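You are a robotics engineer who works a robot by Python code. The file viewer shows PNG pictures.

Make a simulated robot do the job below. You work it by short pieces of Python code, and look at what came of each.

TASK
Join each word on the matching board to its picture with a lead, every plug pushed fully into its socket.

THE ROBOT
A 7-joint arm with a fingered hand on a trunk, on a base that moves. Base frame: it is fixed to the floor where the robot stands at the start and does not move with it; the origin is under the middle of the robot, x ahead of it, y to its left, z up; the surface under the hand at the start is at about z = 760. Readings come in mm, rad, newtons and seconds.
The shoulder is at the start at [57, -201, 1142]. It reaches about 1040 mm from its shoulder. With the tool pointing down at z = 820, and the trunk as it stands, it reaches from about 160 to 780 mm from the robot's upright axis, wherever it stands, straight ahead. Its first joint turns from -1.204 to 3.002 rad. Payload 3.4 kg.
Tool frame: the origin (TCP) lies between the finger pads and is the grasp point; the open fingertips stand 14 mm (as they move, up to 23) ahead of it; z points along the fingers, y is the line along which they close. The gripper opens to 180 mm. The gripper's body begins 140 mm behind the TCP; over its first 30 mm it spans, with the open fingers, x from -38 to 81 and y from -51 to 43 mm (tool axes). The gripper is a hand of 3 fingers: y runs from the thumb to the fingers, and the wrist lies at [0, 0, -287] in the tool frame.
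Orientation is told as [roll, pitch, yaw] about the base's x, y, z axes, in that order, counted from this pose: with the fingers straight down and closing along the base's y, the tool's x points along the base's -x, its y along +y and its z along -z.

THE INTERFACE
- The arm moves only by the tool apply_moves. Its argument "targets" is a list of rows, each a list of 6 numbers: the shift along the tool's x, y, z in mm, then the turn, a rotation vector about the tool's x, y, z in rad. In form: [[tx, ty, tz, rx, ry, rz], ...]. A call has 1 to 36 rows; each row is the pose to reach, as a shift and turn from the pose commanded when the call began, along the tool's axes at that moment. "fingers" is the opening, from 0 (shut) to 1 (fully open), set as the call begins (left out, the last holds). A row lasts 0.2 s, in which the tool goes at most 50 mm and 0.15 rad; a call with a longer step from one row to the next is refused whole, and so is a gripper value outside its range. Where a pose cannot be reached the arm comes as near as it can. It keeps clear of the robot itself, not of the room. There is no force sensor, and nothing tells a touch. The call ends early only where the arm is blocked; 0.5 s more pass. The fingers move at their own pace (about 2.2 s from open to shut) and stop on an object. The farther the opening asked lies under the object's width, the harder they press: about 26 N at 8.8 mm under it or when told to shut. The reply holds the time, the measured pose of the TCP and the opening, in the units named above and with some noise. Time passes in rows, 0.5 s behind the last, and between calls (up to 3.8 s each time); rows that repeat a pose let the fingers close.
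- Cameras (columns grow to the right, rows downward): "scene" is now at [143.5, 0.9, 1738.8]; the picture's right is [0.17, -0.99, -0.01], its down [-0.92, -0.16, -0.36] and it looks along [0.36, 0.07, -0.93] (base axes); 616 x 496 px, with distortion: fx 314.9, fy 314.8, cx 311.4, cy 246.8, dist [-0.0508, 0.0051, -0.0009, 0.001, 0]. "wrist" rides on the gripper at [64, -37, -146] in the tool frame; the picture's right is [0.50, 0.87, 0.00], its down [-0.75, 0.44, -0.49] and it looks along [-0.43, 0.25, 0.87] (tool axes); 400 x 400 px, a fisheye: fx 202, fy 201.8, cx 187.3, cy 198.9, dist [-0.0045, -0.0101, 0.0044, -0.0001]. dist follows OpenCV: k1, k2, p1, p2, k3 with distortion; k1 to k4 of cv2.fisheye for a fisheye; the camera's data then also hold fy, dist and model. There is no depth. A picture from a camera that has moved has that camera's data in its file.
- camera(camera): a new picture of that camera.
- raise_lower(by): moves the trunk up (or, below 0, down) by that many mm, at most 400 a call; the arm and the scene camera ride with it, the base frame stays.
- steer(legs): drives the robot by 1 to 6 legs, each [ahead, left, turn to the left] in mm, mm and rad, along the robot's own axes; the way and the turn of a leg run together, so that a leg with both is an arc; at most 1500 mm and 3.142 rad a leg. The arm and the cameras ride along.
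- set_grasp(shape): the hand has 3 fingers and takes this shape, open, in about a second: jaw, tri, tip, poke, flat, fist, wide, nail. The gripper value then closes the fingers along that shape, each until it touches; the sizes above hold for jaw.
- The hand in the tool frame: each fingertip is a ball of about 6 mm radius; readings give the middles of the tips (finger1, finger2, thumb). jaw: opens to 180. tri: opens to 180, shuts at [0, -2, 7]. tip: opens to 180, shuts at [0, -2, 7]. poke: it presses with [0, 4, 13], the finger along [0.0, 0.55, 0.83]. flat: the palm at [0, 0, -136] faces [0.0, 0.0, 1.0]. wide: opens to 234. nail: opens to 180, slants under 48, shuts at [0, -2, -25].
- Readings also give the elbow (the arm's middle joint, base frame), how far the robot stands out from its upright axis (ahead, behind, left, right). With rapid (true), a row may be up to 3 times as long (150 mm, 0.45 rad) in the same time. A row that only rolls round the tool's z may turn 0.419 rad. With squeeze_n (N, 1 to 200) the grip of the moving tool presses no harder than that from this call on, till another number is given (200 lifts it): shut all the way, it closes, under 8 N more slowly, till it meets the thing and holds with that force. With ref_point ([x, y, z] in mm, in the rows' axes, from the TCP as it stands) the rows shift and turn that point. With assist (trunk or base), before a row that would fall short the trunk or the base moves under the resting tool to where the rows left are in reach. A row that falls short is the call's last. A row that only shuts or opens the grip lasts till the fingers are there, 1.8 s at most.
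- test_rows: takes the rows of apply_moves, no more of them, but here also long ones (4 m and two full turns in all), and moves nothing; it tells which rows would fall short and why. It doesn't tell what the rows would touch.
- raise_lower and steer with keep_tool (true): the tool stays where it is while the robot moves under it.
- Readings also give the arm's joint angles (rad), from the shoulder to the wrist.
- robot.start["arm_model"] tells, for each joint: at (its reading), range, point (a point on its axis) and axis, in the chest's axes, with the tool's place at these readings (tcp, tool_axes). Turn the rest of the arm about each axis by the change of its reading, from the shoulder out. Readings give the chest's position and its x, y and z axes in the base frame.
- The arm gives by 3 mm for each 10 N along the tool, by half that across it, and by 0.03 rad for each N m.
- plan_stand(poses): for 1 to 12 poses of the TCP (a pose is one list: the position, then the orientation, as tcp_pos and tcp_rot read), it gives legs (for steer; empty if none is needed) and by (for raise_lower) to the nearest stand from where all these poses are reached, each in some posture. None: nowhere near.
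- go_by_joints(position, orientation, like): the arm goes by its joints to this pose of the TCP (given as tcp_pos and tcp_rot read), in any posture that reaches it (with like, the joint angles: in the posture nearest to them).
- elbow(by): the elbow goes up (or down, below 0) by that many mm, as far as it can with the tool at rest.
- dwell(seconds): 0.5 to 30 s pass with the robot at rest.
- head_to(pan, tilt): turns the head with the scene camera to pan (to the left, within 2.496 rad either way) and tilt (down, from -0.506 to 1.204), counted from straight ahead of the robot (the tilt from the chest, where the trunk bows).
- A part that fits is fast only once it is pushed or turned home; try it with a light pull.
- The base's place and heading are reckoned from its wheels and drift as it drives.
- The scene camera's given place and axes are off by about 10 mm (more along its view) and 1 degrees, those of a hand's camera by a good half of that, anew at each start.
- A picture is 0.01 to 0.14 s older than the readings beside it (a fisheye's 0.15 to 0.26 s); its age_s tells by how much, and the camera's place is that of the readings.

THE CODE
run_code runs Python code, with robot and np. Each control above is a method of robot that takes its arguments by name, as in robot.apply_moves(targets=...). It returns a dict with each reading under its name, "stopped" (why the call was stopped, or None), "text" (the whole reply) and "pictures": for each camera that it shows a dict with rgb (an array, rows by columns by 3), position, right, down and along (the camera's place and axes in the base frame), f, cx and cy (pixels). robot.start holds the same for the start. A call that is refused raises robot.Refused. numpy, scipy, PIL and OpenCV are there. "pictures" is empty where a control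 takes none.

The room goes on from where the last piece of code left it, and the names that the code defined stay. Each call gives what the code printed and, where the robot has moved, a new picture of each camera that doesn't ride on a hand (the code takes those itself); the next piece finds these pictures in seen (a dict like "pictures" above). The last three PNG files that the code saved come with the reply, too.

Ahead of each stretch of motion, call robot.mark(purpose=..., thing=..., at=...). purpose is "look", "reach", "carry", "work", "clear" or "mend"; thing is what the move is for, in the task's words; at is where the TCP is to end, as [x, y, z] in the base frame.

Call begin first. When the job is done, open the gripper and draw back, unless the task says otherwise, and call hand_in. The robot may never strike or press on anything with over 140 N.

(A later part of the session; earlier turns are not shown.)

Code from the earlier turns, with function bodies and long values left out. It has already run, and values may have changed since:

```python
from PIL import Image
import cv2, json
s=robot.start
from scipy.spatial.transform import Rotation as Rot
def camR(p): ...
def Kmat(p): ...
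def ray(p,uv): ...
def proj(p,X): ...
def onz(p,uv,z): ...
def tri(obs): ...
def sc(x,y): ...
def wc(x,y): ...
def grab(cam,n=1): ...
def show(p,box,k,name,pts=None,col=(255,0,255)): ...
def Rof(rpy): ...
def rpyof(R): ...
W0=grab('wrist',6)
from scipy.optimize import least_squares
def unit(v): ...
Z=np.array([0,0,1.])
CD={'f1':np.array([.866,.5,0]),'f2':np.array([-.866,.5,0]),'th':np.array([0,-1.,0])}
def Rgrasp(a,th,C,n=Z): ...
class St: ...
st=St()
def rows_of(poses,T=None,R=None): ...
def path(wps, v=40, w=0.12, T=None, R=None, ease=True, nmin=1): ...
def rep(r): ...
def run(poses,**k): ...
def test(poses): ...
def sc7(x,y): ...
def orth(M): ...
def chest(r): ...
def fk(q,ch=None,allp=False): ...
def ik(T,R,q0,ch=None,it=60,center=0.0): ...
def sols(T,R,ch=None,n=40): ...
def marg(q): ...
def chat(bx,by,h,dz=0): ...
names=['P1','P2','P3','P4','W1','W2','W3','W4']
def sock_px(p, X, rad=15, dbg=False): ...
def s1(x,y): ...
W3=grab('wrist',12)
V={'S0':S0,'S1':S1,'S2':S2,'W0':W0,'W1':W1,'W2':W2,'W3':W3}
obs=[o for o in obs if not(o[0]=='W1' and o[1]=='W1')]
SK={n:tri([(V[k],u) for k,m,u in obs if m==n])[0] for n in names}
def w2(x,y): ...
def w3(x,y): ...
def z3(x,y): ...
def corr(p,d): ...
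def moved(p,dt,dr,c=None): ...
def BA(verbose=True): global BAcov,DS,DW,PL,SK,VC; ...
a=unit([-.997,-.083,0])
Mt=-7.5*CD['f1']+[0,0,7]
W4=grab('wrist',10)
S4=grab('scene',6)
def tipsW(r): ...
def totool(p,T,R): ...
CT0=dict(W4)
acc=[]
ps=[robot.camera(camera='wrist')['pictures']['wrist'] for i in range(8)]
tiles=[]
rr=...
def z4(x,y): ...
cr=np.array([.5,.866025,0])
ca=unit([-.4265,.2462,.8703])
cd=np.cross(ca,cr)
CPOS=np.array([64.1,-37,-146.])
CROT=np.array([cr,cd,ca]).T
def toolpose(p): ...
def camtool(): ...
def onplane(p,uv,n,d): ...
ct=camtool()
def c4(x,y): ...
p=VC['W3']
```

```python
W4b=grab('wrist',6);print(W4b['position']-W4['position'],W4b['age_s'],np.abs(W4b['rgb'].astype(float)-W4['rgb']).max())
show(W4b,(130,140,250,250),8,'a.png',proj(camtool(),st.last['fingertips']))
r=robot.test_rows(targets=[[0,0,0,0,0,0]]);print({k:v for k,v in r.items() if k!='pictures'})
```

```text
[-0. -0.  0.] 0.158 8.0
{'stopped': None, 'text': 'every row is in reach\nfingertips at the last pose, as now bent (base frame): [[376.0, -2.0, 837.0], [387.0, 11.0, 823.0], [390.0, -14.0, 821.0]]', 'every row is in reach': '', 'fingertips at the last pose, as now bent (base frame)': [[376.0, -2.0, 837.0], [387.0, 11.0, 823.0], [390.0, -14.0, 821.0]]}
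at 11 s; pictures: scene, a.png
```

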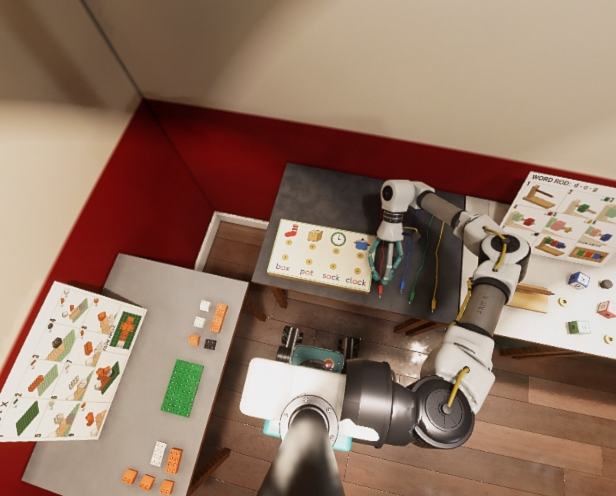

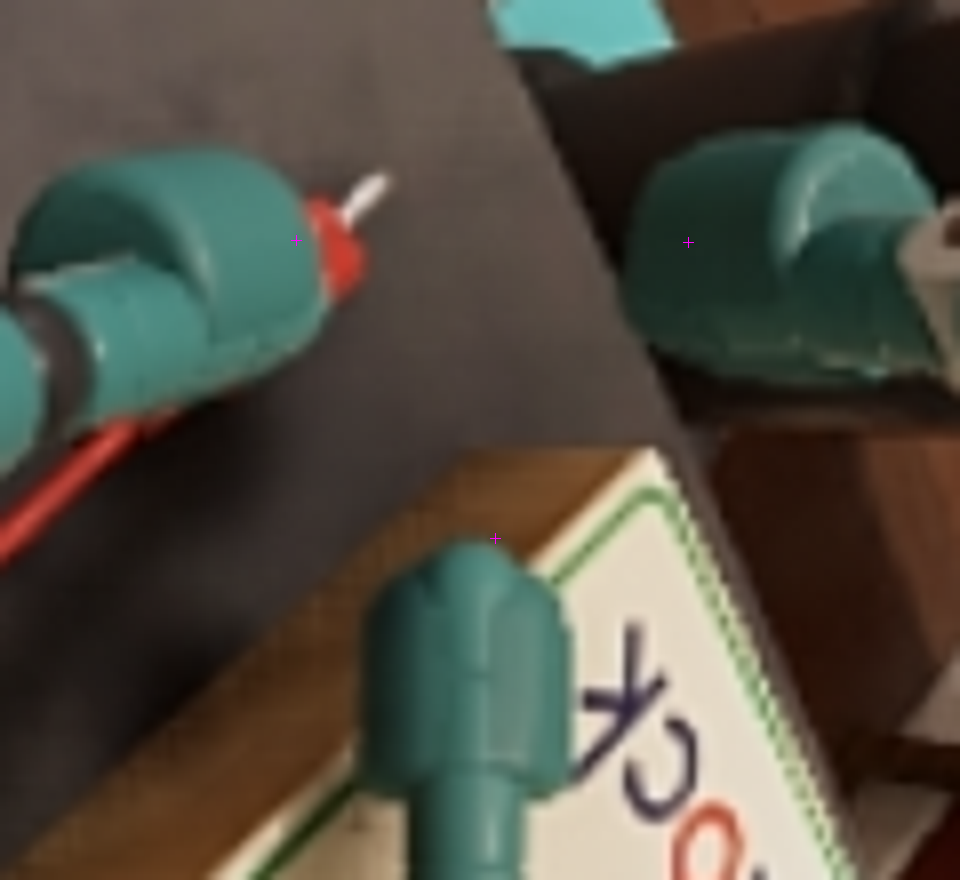

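```python
r=robot.dwell(seconds=0.5);st.last=r;rep(r)
W4b=grab('wrist',6);print(W4b['position']-W4['position'],toolpose(W4b)[0],W4b['age_s'])
show(W4b,(130,140,250,250),8,'a.png',proj(camtool(),r['fingertips']))
S4b=grab('scene',6);show(S4b,(350,190,450,320),8,'c.png',proj(corr(S4b,DS),tipsW(r)))
```

```text
t 11.3 stopped None tcp [385.5  -0.1 830.2] err(base) [-1.062  0.672  0.466] rot err [0.002 0.    0.002] grip 28.2
  tips [[18.0, 10.3, 7.0], [-18.4, 11.2, 7.7], [0.2, -20.9, 7.1]] q [1.4, 0.536, -1.988, 1.189, -1.108, 1.751, 1.557] elbow [363.9, -200.7, 1182.7]
[ 0.1 -0.1  0.3] [384.735   0.26  829.486] 0.166
at 11 s; pictures: scene, a.png, c.png
```

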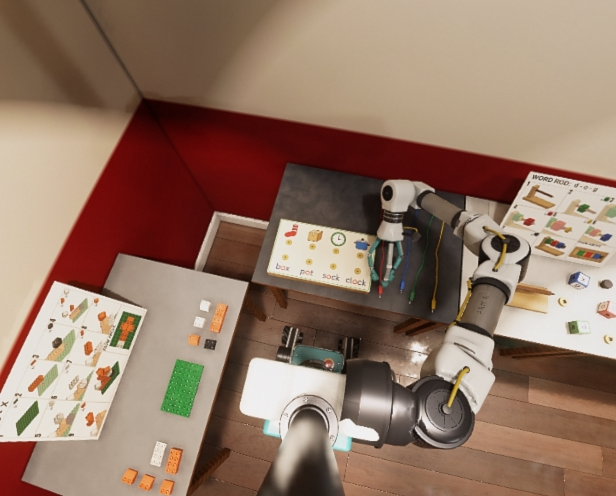

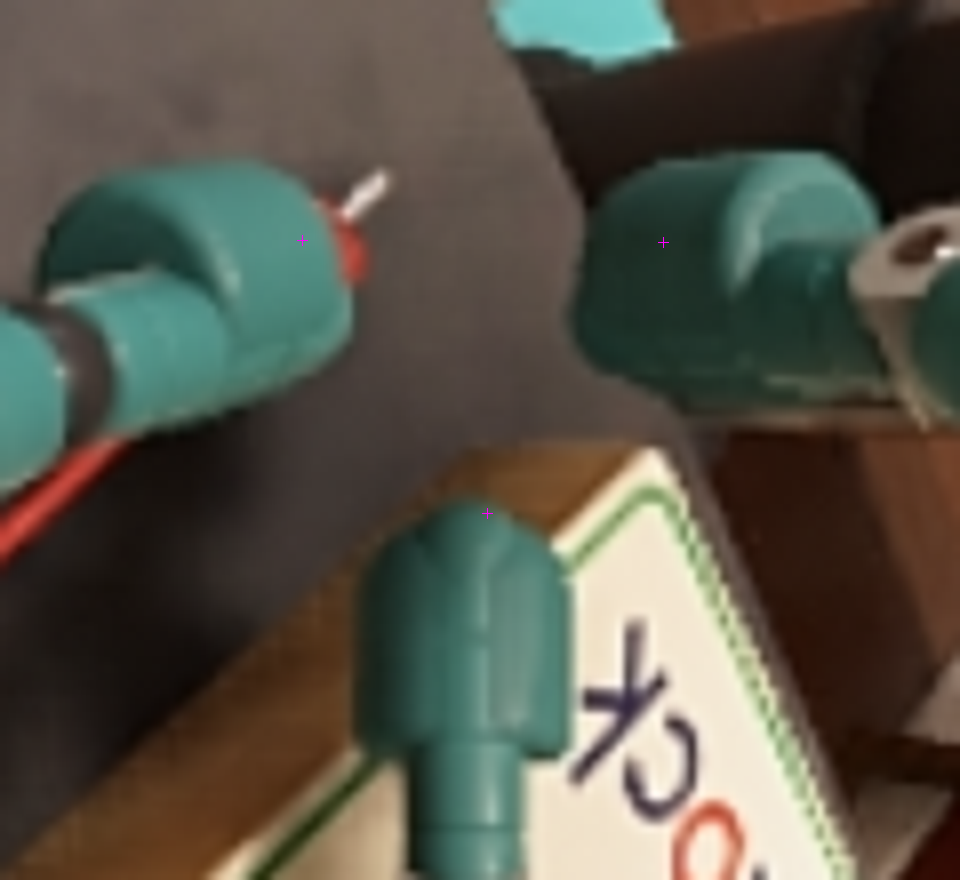

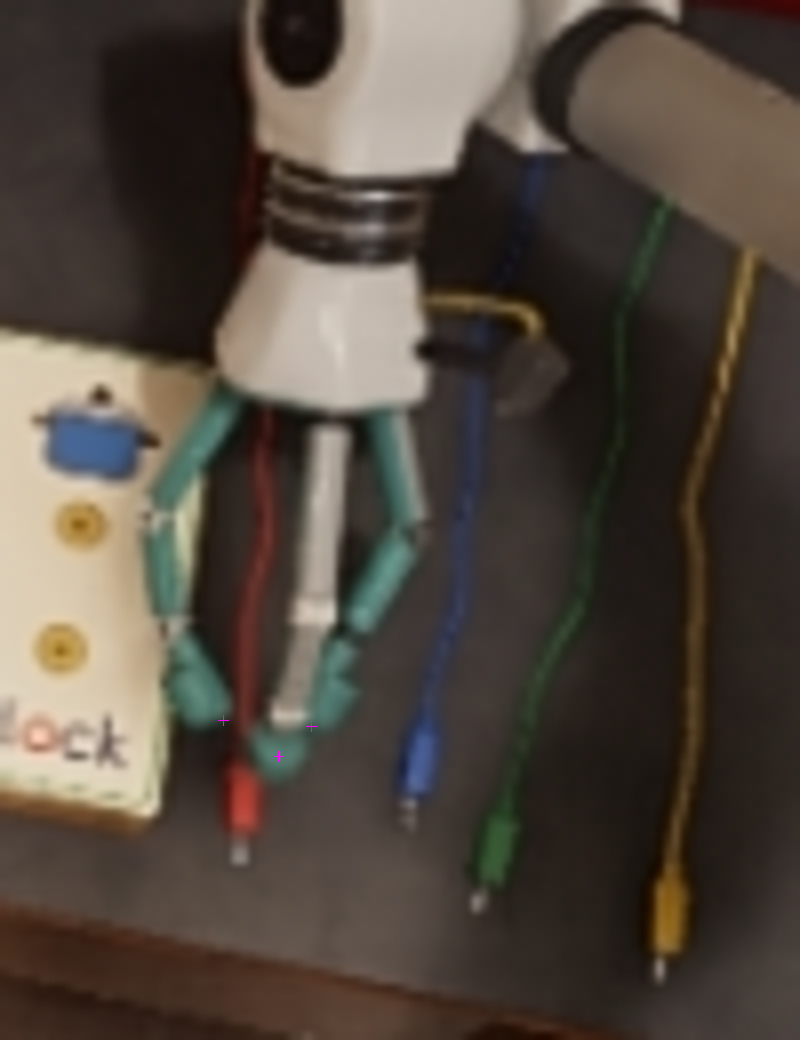

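```python
V['W4']=W4b
def c8(x,y): return (130+(x+.5)/8-.5,140+(y+.5)/8-.5)
tobs=[(np.array([18.2,10.5,7.2]),c8(632,308),1.0),(np.array([-18.2,10.7,7.4]),c8(472,553),.7),(np.array([0,-21,7.2]),c8(294,296),1.0),(np.array([-82.3,48,7.7]),(187.7,269.0),1.0)]
def camtool(dw=None):
    q=dict(W4);q['position']=CPOS.copy();q['right'],q['down'],q['along']=CROT.T;return corr(q,DW if dw is None else dw)
def BA(verbose=True):
    global DW,DS,SK,PL,VC,BAcov
    ks=list(V);pn=sorted({n for k,n,u in obs if n not in names})
    def unpack(x):
        dw,ds,dr=x[:6],x[6:12],x[12:15];zb,zp=x[15:17];i=17
        P={}
        for n in names: P[n]=np.r_[x[i:i+2],zb];i+=2
        for n in pn: P[n]=np.r_[x[i:i+2],zp];i+=2
        C={}
        for k in ks:
            p=corr(V[k],dw if k[0]=='W' else ds)
            if k in('S0','W0'): p=moved(p,np.r_[dr[:2],0],[0,0,dr[2]],np.zeros(3))
            C[k]=moved(p,x[i:i+3],x[i+3:i+6]);i+=6
        return dw,ds,dr,P,C
    x0=np.r_[DW,DS,0,0,0,801,769,np.ravel([SK[n][:2] for n in names]),np.ravel([tri([(V[k],u) for k,m,u in obs if m==n])[0][:2] for n in pn]),np.zeros(6*len(ks))]
    def f(x):
        dw,ds,dr,P,C=unpack(x);e=[]
        for k in ks:
            l=[(n,u) for kk,n,u in obs if kk==k]
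            if l: e.append(((np.atleast_2d(proj(C[k],[P[n] for n,u in l]))-np.array([u for n,u in l]))/np.array([[.15 if n in names else .3] for n,u in l])).ravel())
        ct=camtool(dw)
        e+=[(proj(ct,X)-u)/sg for X,u,sg in tobs]
        e+=[dw/np.r_[4,4,7,.007,.007,.007],ds/np.r_[7,7,12,.012,.012,.012],dr/[3,3,.005],x[-6*len(ks):]/np.tile([.4,.4,.4,.0012,.0012,.0012],len(ks))]
        return np.concatenate(e)
    o=least_squares(f,x0,x_scale='jac',loss='soft_l1',f_scale=2)
    DW,DS,dr,P,VC=unpack(o.x);SK={n:P[n] for n in names};PL={n:P[n] for n in pn}
    BAcov=np.linalg.inv(o.jac.T@o.jac);sd=np.sqrt(np.diag(BAcov))
    if verbose:
        print('rms',np.sqrt(np.mean(o.fun**2)),'DW',DW,sd[:6],'\nDS',DS,sd[6:12],'drift',dr,'z',o.x[15:17],sd[15:19])
        for n in P: print(n,P[n].round(1),end='; ')
        print()
        for k in ks: print(k,np.round(np.sqrt(np.mean([np.sum((proj(VC[k],P[n])-u)**2) for kk,n,u in obs if kk==k])),2),o.x[-6*len(ks):].reshape(-1,6)[ks.index(k)][:3].round(1),end=' ')
        print([np.round(proj(camtool(),X)-u,1) for X,u,sg in tobs])
BA()
ct=camtool()
def circ(p,X,r,n=40):
    d=unit(X-p['position']);a=unit(np.cross(d,[1,2,3]));b=np.cross(d,a);t=np.linspace(0,2*np.pi,n)
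    return proj(p,X+r*(np.outer(np.cos(t),a)+np.outer(np.sin(t),b)))
def draw(p,box,k,name,lines=(),pts=None):
    im=show(p,box,k,None,pts);x0,y0=int(box[0]),int(box[1])
    for l in lines: cv2.polylines(im,[np.round(((np.array(l)-[x0,y0]+.5)*k-.5)*16).astype(np.int32)],False,(255,0,255),1,cv2.LINE_AA,4)
    if name: Image.fromarray(im).save(name)
    return im
draw(W4b,(130,140,250,250),8,'a.png',[circ(ct,X,6.3) for X,u,g in tobs[:3]])
draw(W3,(30,100,350,310),4,'b.png',[circ(ct,np.array(X),6.3) for X in s['fingertips']])
draw(S4b,(350,190,450,320),8,'c.png',[circ(VC['S4'],X,6.3) for X in tipsW(r)])
```

```text
rms 0.76615193349244 DW [ 0.376 -3.806  7.757 -0.009 -0.006  0.001] [0.6   0.624 1.329 0.002 0.002 0.002] 
DS [10.863 -9.422 19.11  -0.006 -0.016 -0.005] [2.806 3.686 2.592 0.004 0.003 0.002] drift [0.536 0.512 0.   ] z [801.574 769.775] [1.163 1.225 1.477 1.273]
P1 [470.  339.3 801.6]; P2 [467.7 254.  801.6]; P3 [465.4 168.5 801.6]; P4 [463.2  83.1 801.6]; W1 [412.3 340.9 801.6]; W2 [409.9 255.5 801.6]; W3 [407.6 170.  801.6]; W4 [405.2  84.6 801.6]; bf [ 753.6 -122.   769.8]; bn [390.  -78.4 769.8]; gf [ 717.8 -180.6  769.8]; gn [ 356.5 -113.8  769.8]; rf [727.4  24.1 769.8]; rn [362.2  -4.7 769.8]; yf [ 707.4 -218.5  769.8]; yn [ 340.9 -188.8  769.8]; 
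S0 0.18 [-0.  -0.  -0.1] S1 0.19 [-0.  0.  0.] S2 0.04 [ 0. -0.  0.] W0 0.58 [0.  0.  0.2] W1 0.37 [ 0.3 -1.3  0.1] W2 0.24 [-0.2  0.5 -0.1] W3 0.18 [-0.1  0.  -0.3] W4 0.18 [0.1 0.3 0.1] S4 0.07 [ 0. -0. -0.] [array([ 2.7, -1.9]), array([-0.2,  1.3]), array([-1.5, -0.3]), array([ 0.9, -2.1])]
at 11 s; pictures: a.png, b.png, c.png
```

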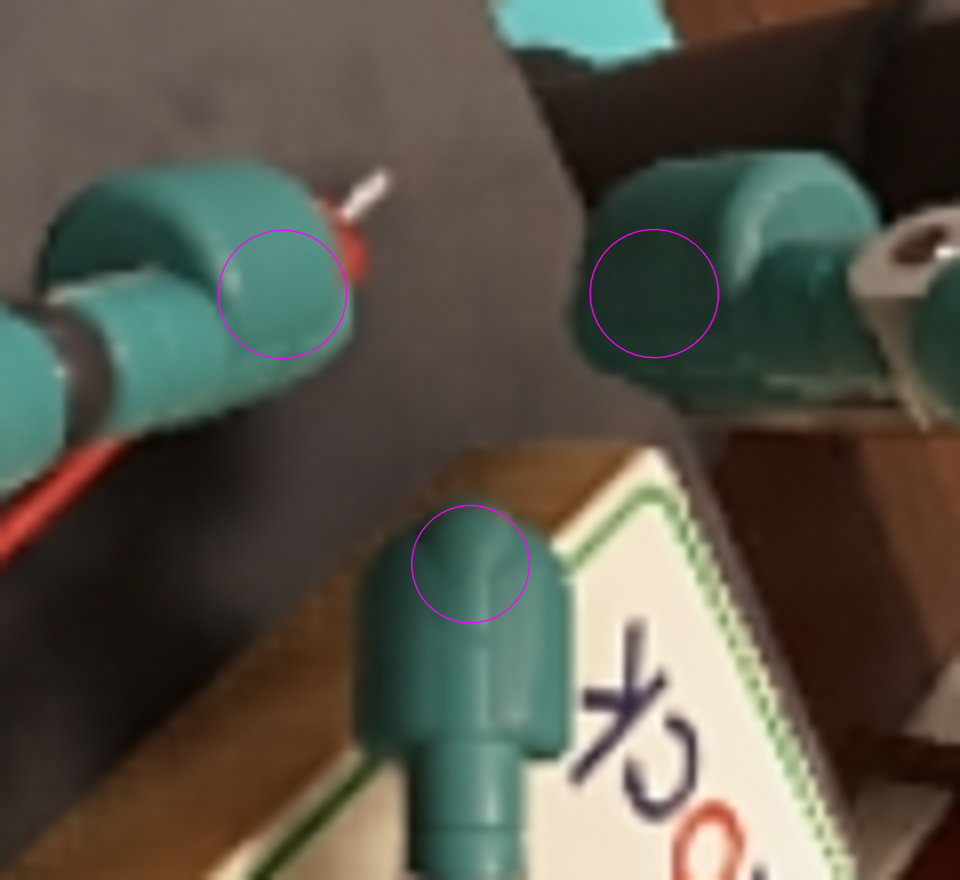

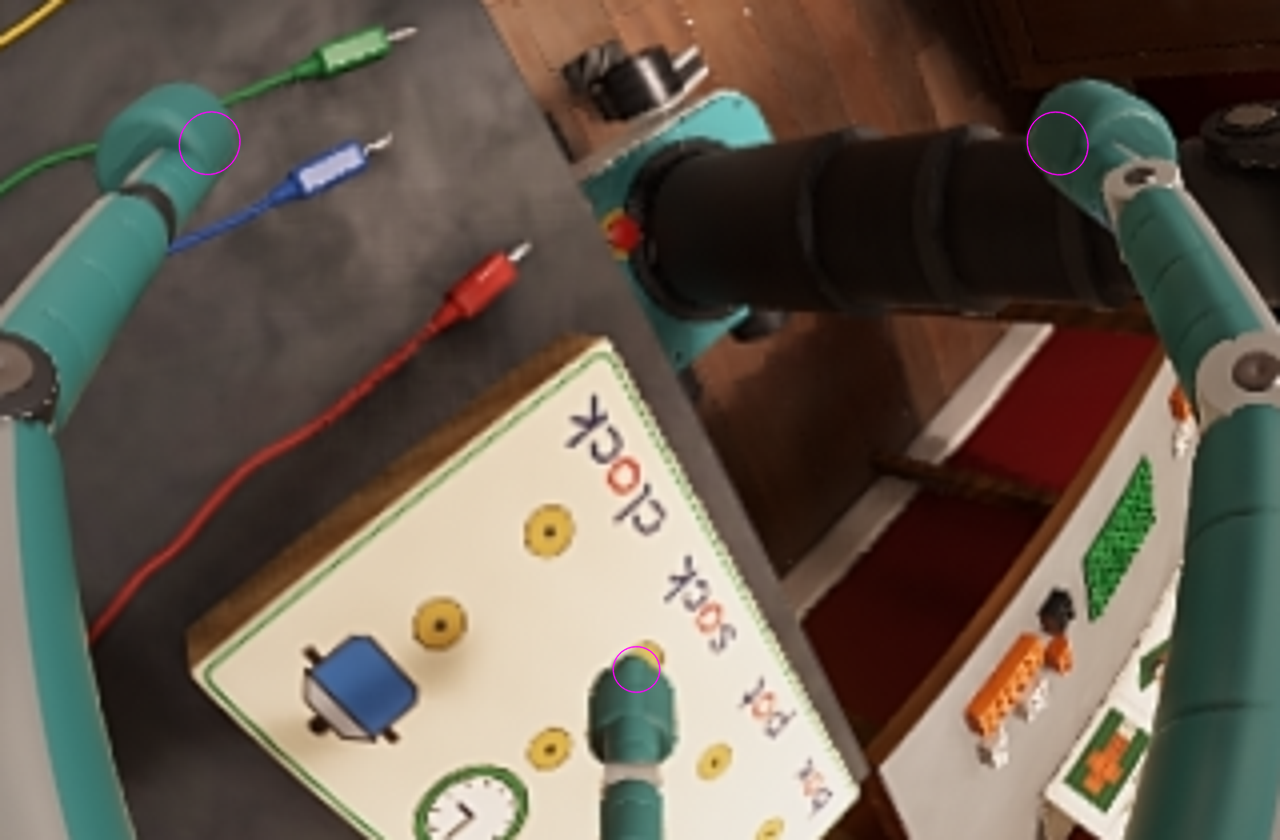

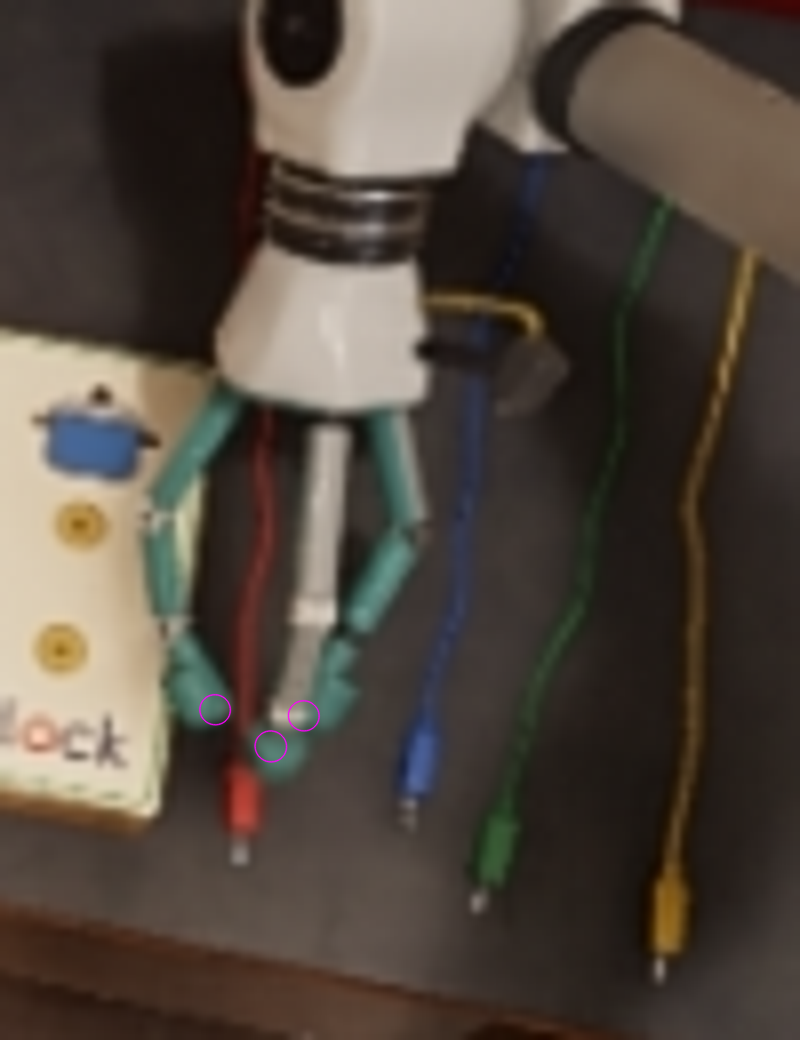

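```python
show(W4b,(20,140,340,260),4,'a.png')
zb=SK['P1'][2]
BC=np.array([onz(VC['W3'],w3(*u),zb) for u in[(546,553),(235,803),(737,886)]]);print(BC,onz(VC['W4'],w3(638,590),zb),tri([(VC['W3'],w3(512,552)),(VC['W4'],w3(568,590))]))
ex=unit(BC[1]-BC[0]);ey=np.cross(Z,ex);BL=np.array([(BC[1]-BC[0])@ex,(BC[2]-BC[0])@ey])
def dboard(X):
    L=np.c_[(X-BC[0])@ex,(X-BC[0])@ey,X[:,2]]
    d=np.maximum(np.array([0,0,700])-L,L-np.r_[BL,zb]);return np.linalg.norm(np.maximum(d,0),axis=1)+np.minimum(d.max(1),0)
def finger_pts(r):
    J=np.array([[r,7.2,6.3],[r+23,-33,7.5],[56+.25*r,-82,9],[30,-140,10]]);out=[]
    for i in range(3):
        for t in np.linspace(0,1,9): out.append(J[i]*(1-t)+J[i+1]*t)
    out.append([r+8,1,10])
    return np.array(out)
def hand_pts(r):
    f=finger_pts(r);return {k:(np.outer(f[:,0],unit(c))+np.outer(f[:,1],Z),f[:,2]) for k,c in CD.items()}
M=PL['rn']-8*a
for th in(42,50):
  for ps in(0,10,15,20):
    R=Rgrasp(Rot.from_euler('z',-ps,degrees=True).apply(a),th,'f1');T=M-R@Mt
    print(th,ps,[round((dboard(T+P@R.T)-rad).min(),1) for P,rad in [hand_pts(19.5)['f2'],hand_pts(15)['f2']]])
```

```text
[[339.478  36.234 801.574]
 [545.663  31.161 801.574]
 [343.288 383.62  801.574]] [340.454  36.994 801.574] (array([341.223,  36.938, 763.958]), [np.float64(0.23117932930399485), np.float64(0.23117932930390786)])
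42 0 [np.float64(-14.3), np.float64(-12.4)]
42 10 [np.float64(-9.4), np.float64(-7.0)]
42 15 [np.float64(-5.0), np.float64(-2.9)]
42 20 [np.float64(1.4), np.float64(3.1)]
50 0 [np.float64(-11.2), np.float64(-8.8)]
50 10 [np.float64(-6.2), np.float64(-4.0)]
50 15 [np.float64(-2.7), np.float64(0.1)]
50 20 [np.float64(2.2), np.float64(4.8)]
at 11 s; pictures: a.png
```

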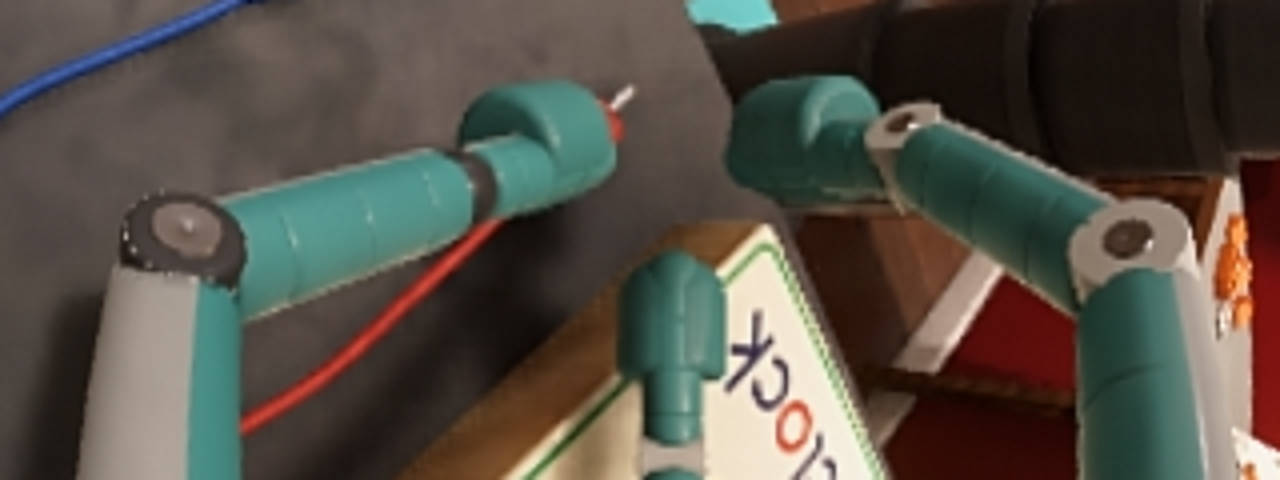

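```python
ct=camtool()
for nm,C,l in[('th','th',[((188,226),7),((188,226),9),((476,183),0),((476,183),3)]),('f1','f1',[((1128,238),7),((1128,238),9),((905,122),6),((905,122),8)])]:
    c=CD[C];n=np.cross(Z,c);n=n*np.sign(n@CPOS)
    for u,d in l:
        X=onplane(ct,c4(*u),n,d);print(nm,u,d,round(X@c,1),round(X[2],1))
Tn,Rn=toolpose(W4b)
hp=hand_pts(21)
draw(S4b,(350,190,450,320),8,'c.png',[proj(VC['S4'],Tn+hp[k][0][:-1]@Rn.T) for k in hp])
draw(W4b,(0,100,400,400),3,'a.png',[proj(ct,hp[k][0][:-1]) for k in hp]+[circ(ct,hp[k][0][i],hp[k][1][i]) for k in hp for i in(0,9,18)])
```

```text
th (188, 226) 7 62.8 -72.5
th (188, 226) 9 61.9 -74.8
th (476, 183) 0 36.3 -24.2
th (476, 183) 3 36.3 -29.5
f1 (1128, 238) 7 59.2 -72.2
f1 (1128, 238) 9 58.4 -74.5
f1 (905, 122) 6 45.4 -22.4
f1 (905, 122) 8 45.2 -26.4
at 11 s; pictures: c.png, a.png
```

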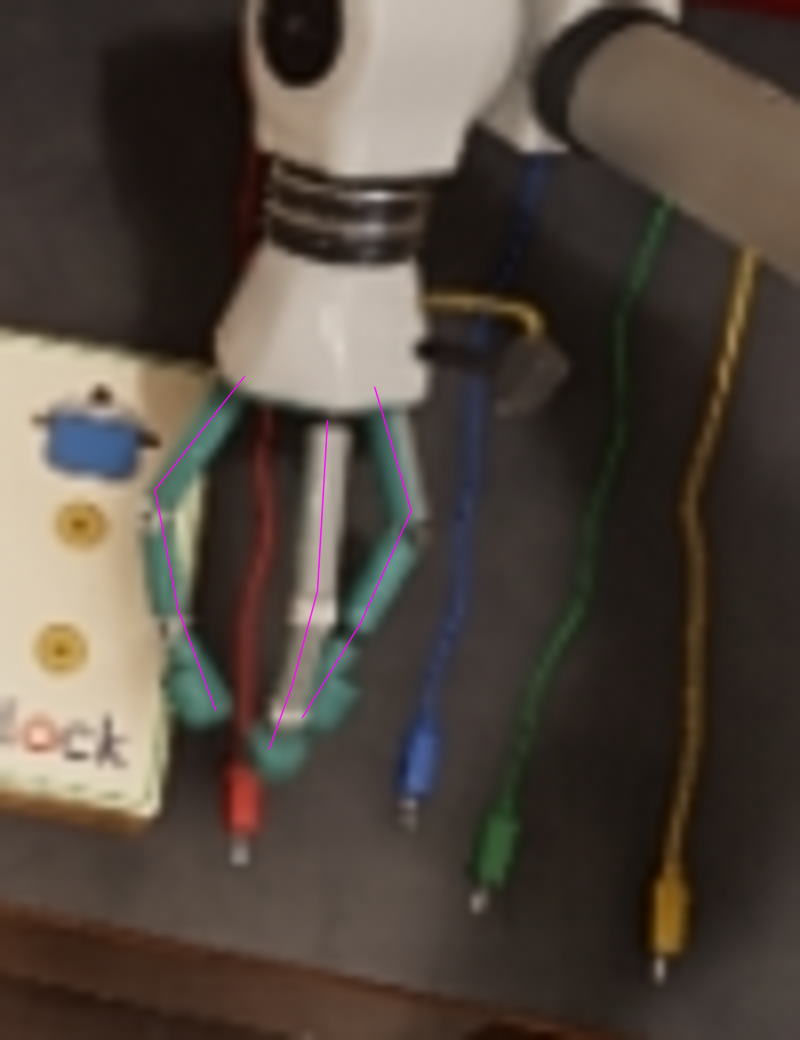

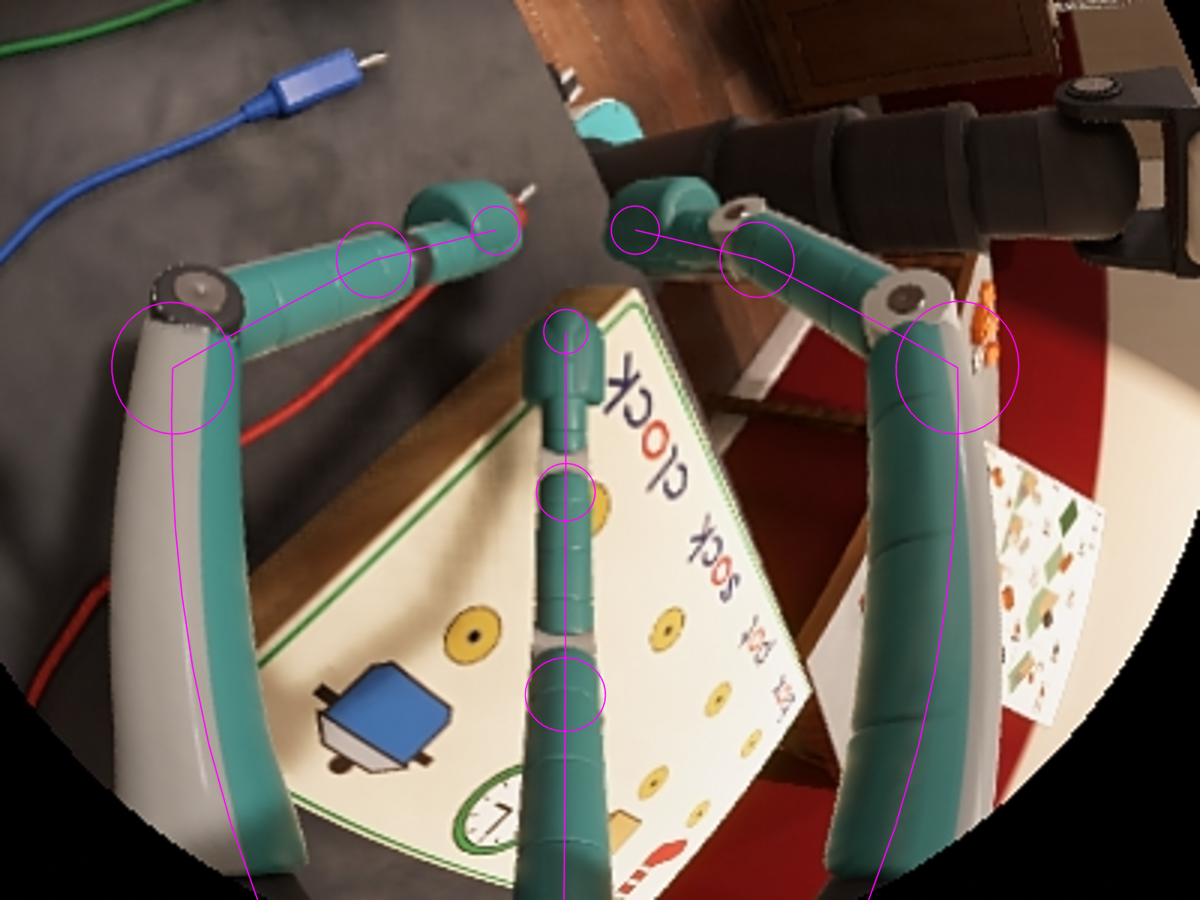

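```python
r=robot.test_rows(targets=[[0,0,0,0,0,0]]);t=np.array(r['fingertips at the last pose, as now bent (base frame)']);print(t,(t-st.T)@st.R,[np.linalg.norm(t[i]-t[i-1]) for i in range(3)])
def finger_pts(r):
    J=np.array([[r,7.2,6.3],[r*.75+29,-23,7],[54+.25*r,-72,8],[30,-140,9]]);out=[]
    for i in range(3):
        for t in np.linspace(0,1,9): out.append(J[i]*(1-t)+J[i+1]*t)
    out.append([r+8,3,9.5])
    return np.array(out)
for th in(42,50,60):
  for ps in(15,20,25,30):
    R=Rgrasp(Rot.from_euler('z',-ps,degrees=True).apply(a),th,'f1');T=M-R@Mt
    print(th,ps,[round(float((dboard(T+P@R.T)-rad).min()),1) for P,rad in [hand_pts(21)['f2'],hand_pts(15)['f2']]])
```

```text
[[367.  -2. 841.]
 [387.  18. 818.]
 [390. -19. 817.]] [[ 18.407  11.088   7.024]
 [-18.043  11.142   6.369]
 [ -0.079 -21.35    7.098]] [np.float64(37.33630940518894), np.float64(36.45545226711637), np.float64(37.134889255254286)]
42 15 [-6.4, -4.9]
42 20 [-0.3, 1.3]
42 25 [6.2, 8.0]
42 30 [10.1, 13.0]
50 15 [-5.0, -2.8]
50 20 [-0.2, 1.9]
50 25 [5.2, 7.3]
50 30 [9.4, 12.3]
60 15 [-4.5, -1.7]
60 20 [-0.5, 2.1]
60 25 [3.8, 6.2]
60 30 [8.3, 10.5]
at 11 s; pictures: scene
```

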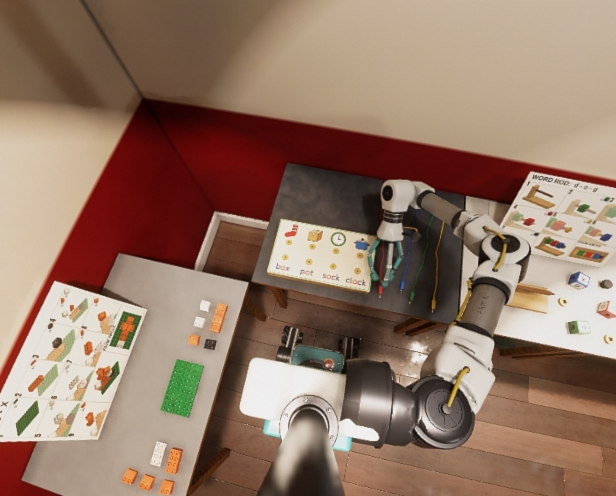

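```python
a=unit([-.997,-.083,0]);ah=Rot.from_euler('z',-24,degrees=True).apply(a)
Rg=Rgrasp(ah,42,'f1')
def Mtool(r,C): return -r/2*unit(CD[C])+[0,0,7.2]
M=PL['rn']-3*a;M[2]=771.5
Tg=M-Rg@Mtool(21,'f1');print(Tg)
ps=path([(Tg+[1,0,22],Rg),(Tg,Rg)],v=10)
print([round(float((dboard(T+hand_pts(21)['f2'][0]@R.T)-hand_pts(21)['f2'][1]).min()),1) for T,R in ps])
robot.mark(purpose='reach',thing='red lead, near plug',at=Tg.tolist())
r=run(ps+[ps[-1]])
def look(n=6):
    global Wl,Sl,Wc,Sc,Tn,Rn
    Wl=grab('wrist',n);Sl=grab('scene',4);Wc=corr(Wl,DW);Sc=corr(Sl,DS);Tn,Rn=toolpose(Wl)
    print('cam-tool',Tn,Tn-st.T,Rot.from_matrix(Rn@st.R.T).as_rotvec())
def plug_lines(p,c,a,n=Z,w=6.5):
    a=unit(a);n=unit(n-a*(a@n));b=np.cross(n,a);L=[]
    cs=[(1,1),(1,-1),(-1,-1),(-1,1),(1,1)]
    for e in(15,-15): L.append(proj(p,[c+e*a+w*(i*n+j*b) for i,j in cs]))
    for i,j in cs[:4]: L.append(proj(p,[c+e*a+w*(i*n+j*b) for e in(15,-15)]))
    L.append(proj(p,[c+15*a,c+29*a]));L.append(proj(p,[c-15*a,c-27*a]));return L
look();print(Tn+np.array(r['fingertips'])@Rn.T)
draw(Wl,(130,130,250,240),8,'a.png',plug_lines(Wc,PL['rn'],a));show(Wl,(0,0,400,400),2,'b.png');show(Sl,(350,210,450,320),8,'c.png')
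```

```text
[363.568  -3.876 784.121]
[7.6, 5.7, 6.1, 5.5, 5.4, 5.3, 5.2]
t 13.0 stopped None tcp [363.1  -3.  785.8] err(base) [-0.468  0.876  1.679] rot err [-0.     0.003 -0.005] grip 29.0
  tips [[18.0, 10.3, 7.0], [-18.4, 11.2, 7.7], [0.2, -20.9, 7.1]] q [1.281, 0.724, -1.943, 1.257, -1.002, 1.538, 1.763] elbow [313.4, -263.9, 1160.0]
cam-tool [362.666  -2.599 783.4  ] [-0.901  1.277 -0.721] [-0.     0.    -0.004]
[[344.658   3.69  794.134]
 [370.086  14.817 770.558]
 [358.101 -20.295 771.019]]
at 13 s; pictures: scene, a.png, b.png, c.png
```

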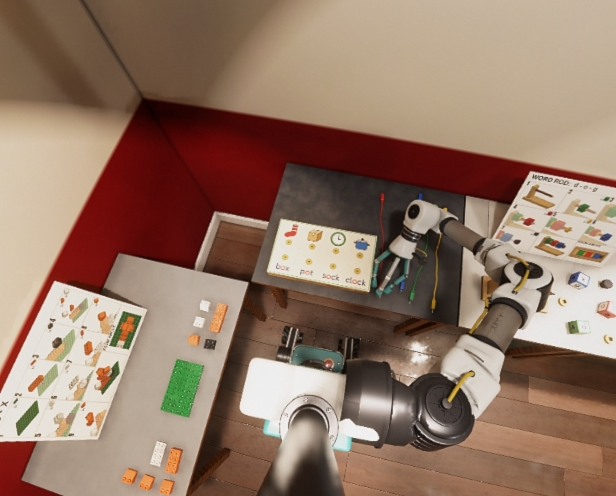

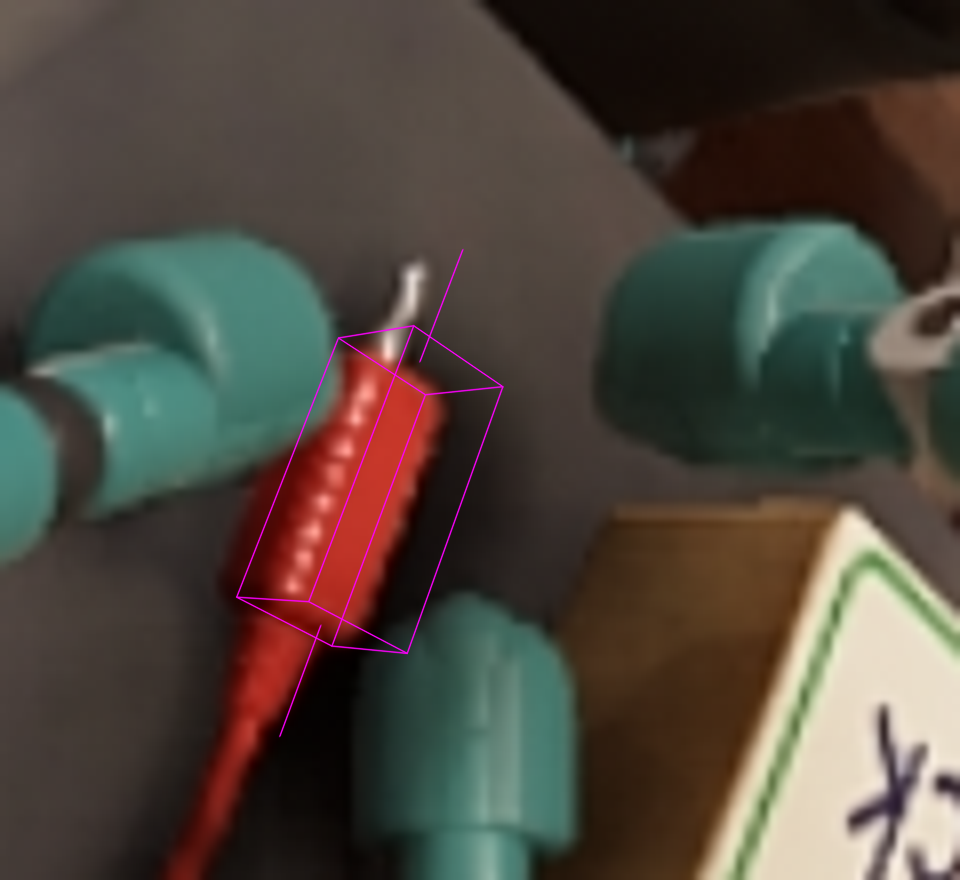

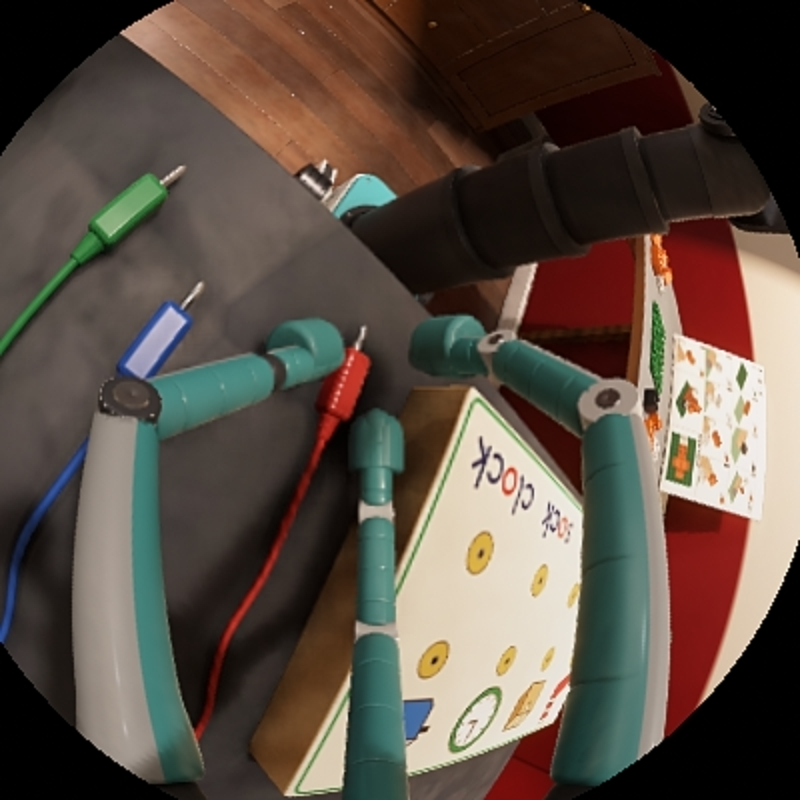

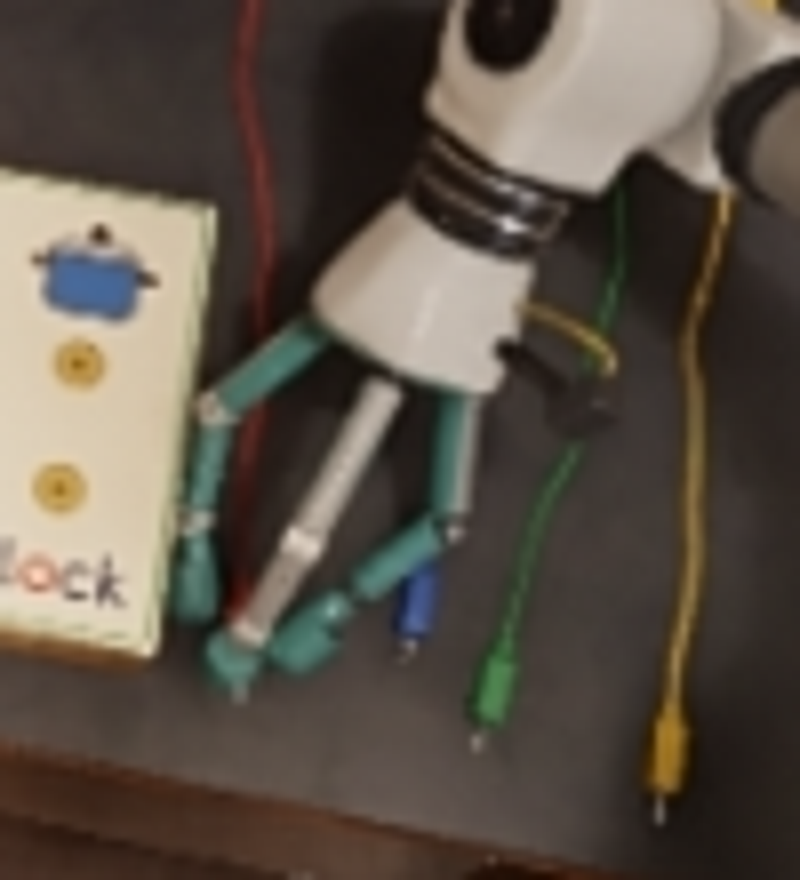

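```python
W5=grab('wrist',12);S5=grab('scene',6);V['W5']=W5;V['S5']=S5;tiles=[]
for k,l in {'W5':['P2','P3','P4','W3','W4'],'S5':['P1','P2','P3','P4','W1','W2','W3','W4']}.items():
    p=corr(V[k],DW if k[0]=='W' else DS)
    for n in l:
        u,im,rr=sock_px(p,SK[n],dbg=True);obs.append((k,n,u));tiles.append(im)
Image.fromarray(np.hstack(tiles).clip(0,255).astype(np.uint8)).resize((61*13*2,122)).save('a.png')
show(W5,(25,75,115,200),8,'b.png',proj(Wc,[PL[n] for n in('bn','gn')]))
show(W5,(145,155,205,235),12,'c.png')
```

```text
at 13 s; pictures: a.png, b.png, c.png
```

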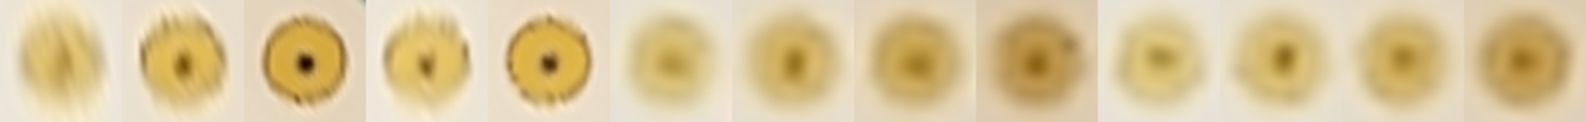

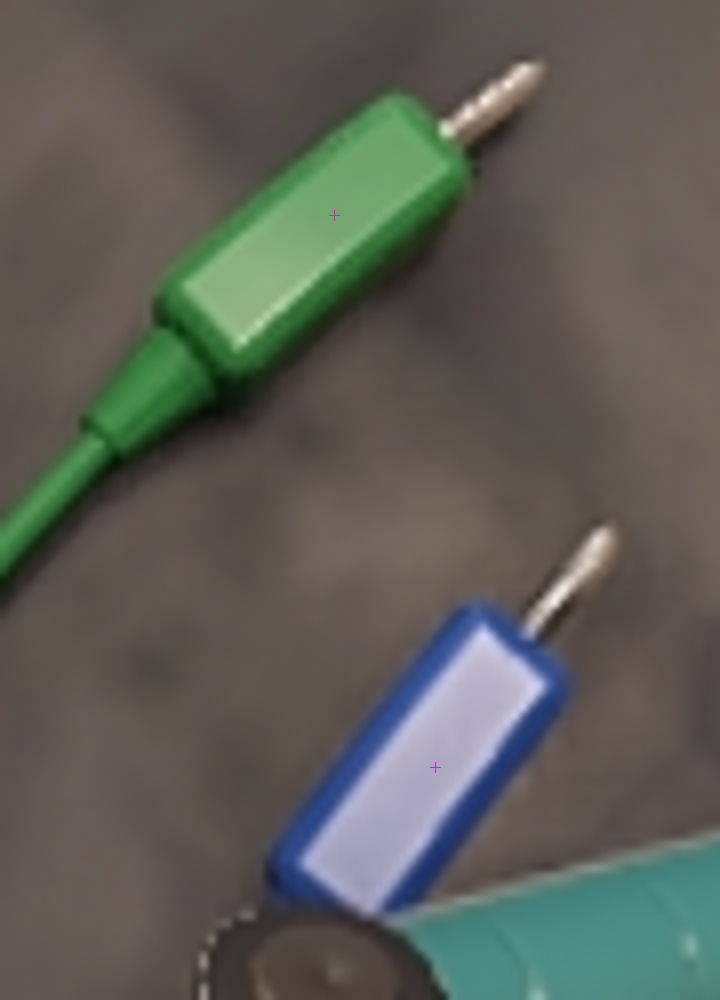

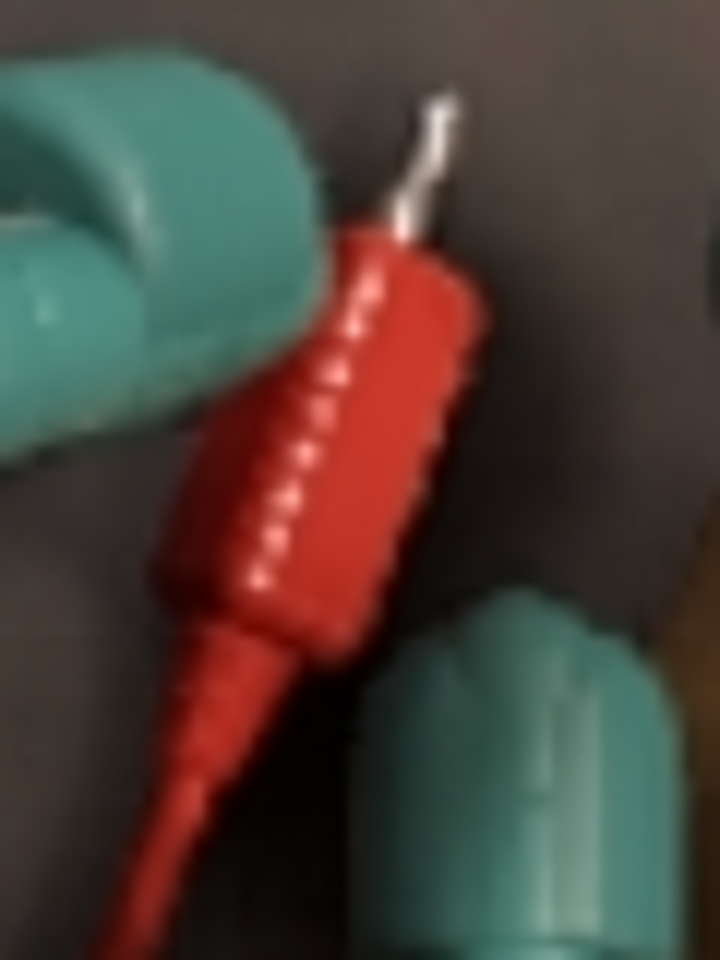

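```python
def zz(x0,y0,k): return lambda x,y:np.array((x0+(x+.5)/k-.5,y0+(y+.5)/k-.5))
b5=zz(25,75,8);r5=zz(145,155,12)
obs+=[('W5','gn',b5(317,238)),('W5','bn',b5(420,772)),('W5','rn',r5(322,445)),('W5','gt',b5(541,65)),('W5','gb',b5(100,440)),('W5','bt',b5(611,528)),('W5','rt',r5(446,95)),
('W4','gt',np.array(z4(634,535))),('W4','gb',np.array(z4(268,603))),('W4','bt',np.array(z4(560,826))),('W4','rt',np.array(c8(389,175))),('W4','yt',np.array(z4(490,106))),
('W3','yt',np.array(z3(324,93))),('W3','gt',np.array(z3(435,420))),('W3','bt',np.array(z3(385,632))),('W3','rt',np.array(z3(662,846)))]
BA()
for k in('W3','W4','W5'): print(k,[(n,np.round(proj(VC[k],{**SK,**PL}[n])-u,1).tolist()) for kk,n,u in obs if kk==k])
p=VC['W5'];zp=PL['rn'][2]
X=onz(p,[b5(*u) for u in[(541,65),(440,130),(198,347),(100,440)]],zp);print('tip,front,rear,boot',np.linalg.norm(np.diff(X,axis=0),axis=1))
X=onz(p,[b5(*u) for u in[(392,750),(490,822),(345,748),(452,835)]],zp+4);
X=onz(p,[b5(*u) for u in[(483,622),(552,683),(300,865)]],zp+6);print('top flat',np.linalg.norm(X[1]-X[0]),np.linalg.norm(X[2]-X[0]))
draw(W5,(130,130,250,240),8,'a.png',plug_lines(p,PL['rn'],PL['rt']-PL['rn'],w=5.5))
draw(W5,(25,75,115,200),8,'b.png',plug_lines(p,PL['gn'],PL['gt']-PL['gn'],w=6)+plug_lines(p,PL['bn'],PL['bt']-PL['bn'],w=6))
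```

```text
rms 0.909180861692219 DW [ 0.216 -3.995  7.937 -0.009 -0.006  0.   ] [0.555 0.565 1.119 0.002 0.002 0.002] 
DS [10.744 -8.613 18.355 -0.005 -0.016 -0.006] [2.755 3.535 2.327 0.003 0.003 0.002] drift [ 0.637 -0.06   0.   ] z [800.252 768.221] [1.096 1.153 1.178 1.155]
P1 [469.8 340.  800.3]; P2 [467.7 254.5 800.3]; P3 [465.4 168.8 800.3]; P4 [463.2  83.3 800.3]; W1 [412.  341.5 800.3]; W2 [409.7 255.9 800.3]; W3 [407.5 170.2 800.3]; W4 [405.2  84.7 800.3]; bf [ 754.7 -122.   768.2]; bn [389.8 -78.7 768.2]; bt [361.8 -75.9 768.2]; gb [ 381.6 -118.8  768.2]; gf [ 718.9 -180.8  768.2]; gn [ 356.5 -114.3  768.2]; gt [ 329.  -109.2  768.2]; rf [728.2  24.4 768.2]; rn [362.4  -4.8 768.2]; rt [334.6  -7.7 768.2]; yf [ 708.5 -218.7  768.2]; yn [ 341.  -189.4  768.2]; yt [ 312.3 -188.   768.2]; 
S0 0.19 [-0.   0.  -0.1] S1 0.2 [-0.  0.  0.] S2 0.05 [ 0. -0.  0.] W0 0.58 [ 0.  -0.   0.2] W1 0.37 [ 0.2 -1.6  0.1] W2 0.24 [-0.3  0.4 -0. ] W3 0.35 [ 0.  -0.  -0.6] W4 0.25 [ 0.3  0.2 -0.6] S4 0.07 [ 0. -0. -0.] W5 0.23 [-0.3  0.2  3.6] S5 0.05 [ 0. -0.  0.] [array([ 3. , -1.6]), array([-0.1,  1.6]), array([-1.3, -0.1]), array([ 1. , -1.9])]
W3 [('P1', [-0.1, 0.0]), ('P3', [-0.0, -0.1]), ('P4', [-0.0, -0.2]), ('W1', [0.0, 0.0]), ('W2', [0.0, 0.0]), ('W4', [0.1, 0.0]), ('rn', [-0.2, 0.4]), ('bn', [0.5, -0.1]), ('gn', [0.4, 0.0]), ('yn', [-0.0, 0.1]), ('yt', [-0.3, -0.4]), ('gt', [-0.1, 0.3]), ('bt', [-0.2, 0.6]), ('rt', [-0.5, -0.1])]
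W4 [('P1', [0.0, -0.1]), ('P2', [-0.1, -0.1]), ('P4', [0.0, 0.0]), ('W1', [0.1, 0.0]), ('W2', [0.0, 0.0]), ('W3', [-0.1, 0.0]), ('yn', [0.1, -0.3]), ('gn', [0.2, 0.3]), ('bn', [0.2, -0.1]), ('gt', [-0.2, -0.1]), ('gb', [-0.2, 0.2]), ('bt', [-0.5, -0.0]), ('rt', [0.0, -0.2]), ('yt', [0.1, 0.4])]
W5 [('P2', [0.1, 0.0]), ('P3', [0.0, -0.0]), ('P4', [-0.1, 0.0]), ('W3', [0.0, 0.0]), ('W4', [-0.0, 0.0]), ('gn', [-0.1, 0.1]), ('bn', [-0.3, 0.4]), ('rn', [0.1, -0.1]), ('gt', [0.2, -0.1]), ('gb', [0.0, -0.2]), ('bt', [0.2, -0.4]), ('rt', [0.3, 0.1])]
tip,front,rear,boot [12.187 29.89  11.441]
top flat 7.858271397367971 24.64860969804641
at 13 s; pictures: a.png, b.png
```

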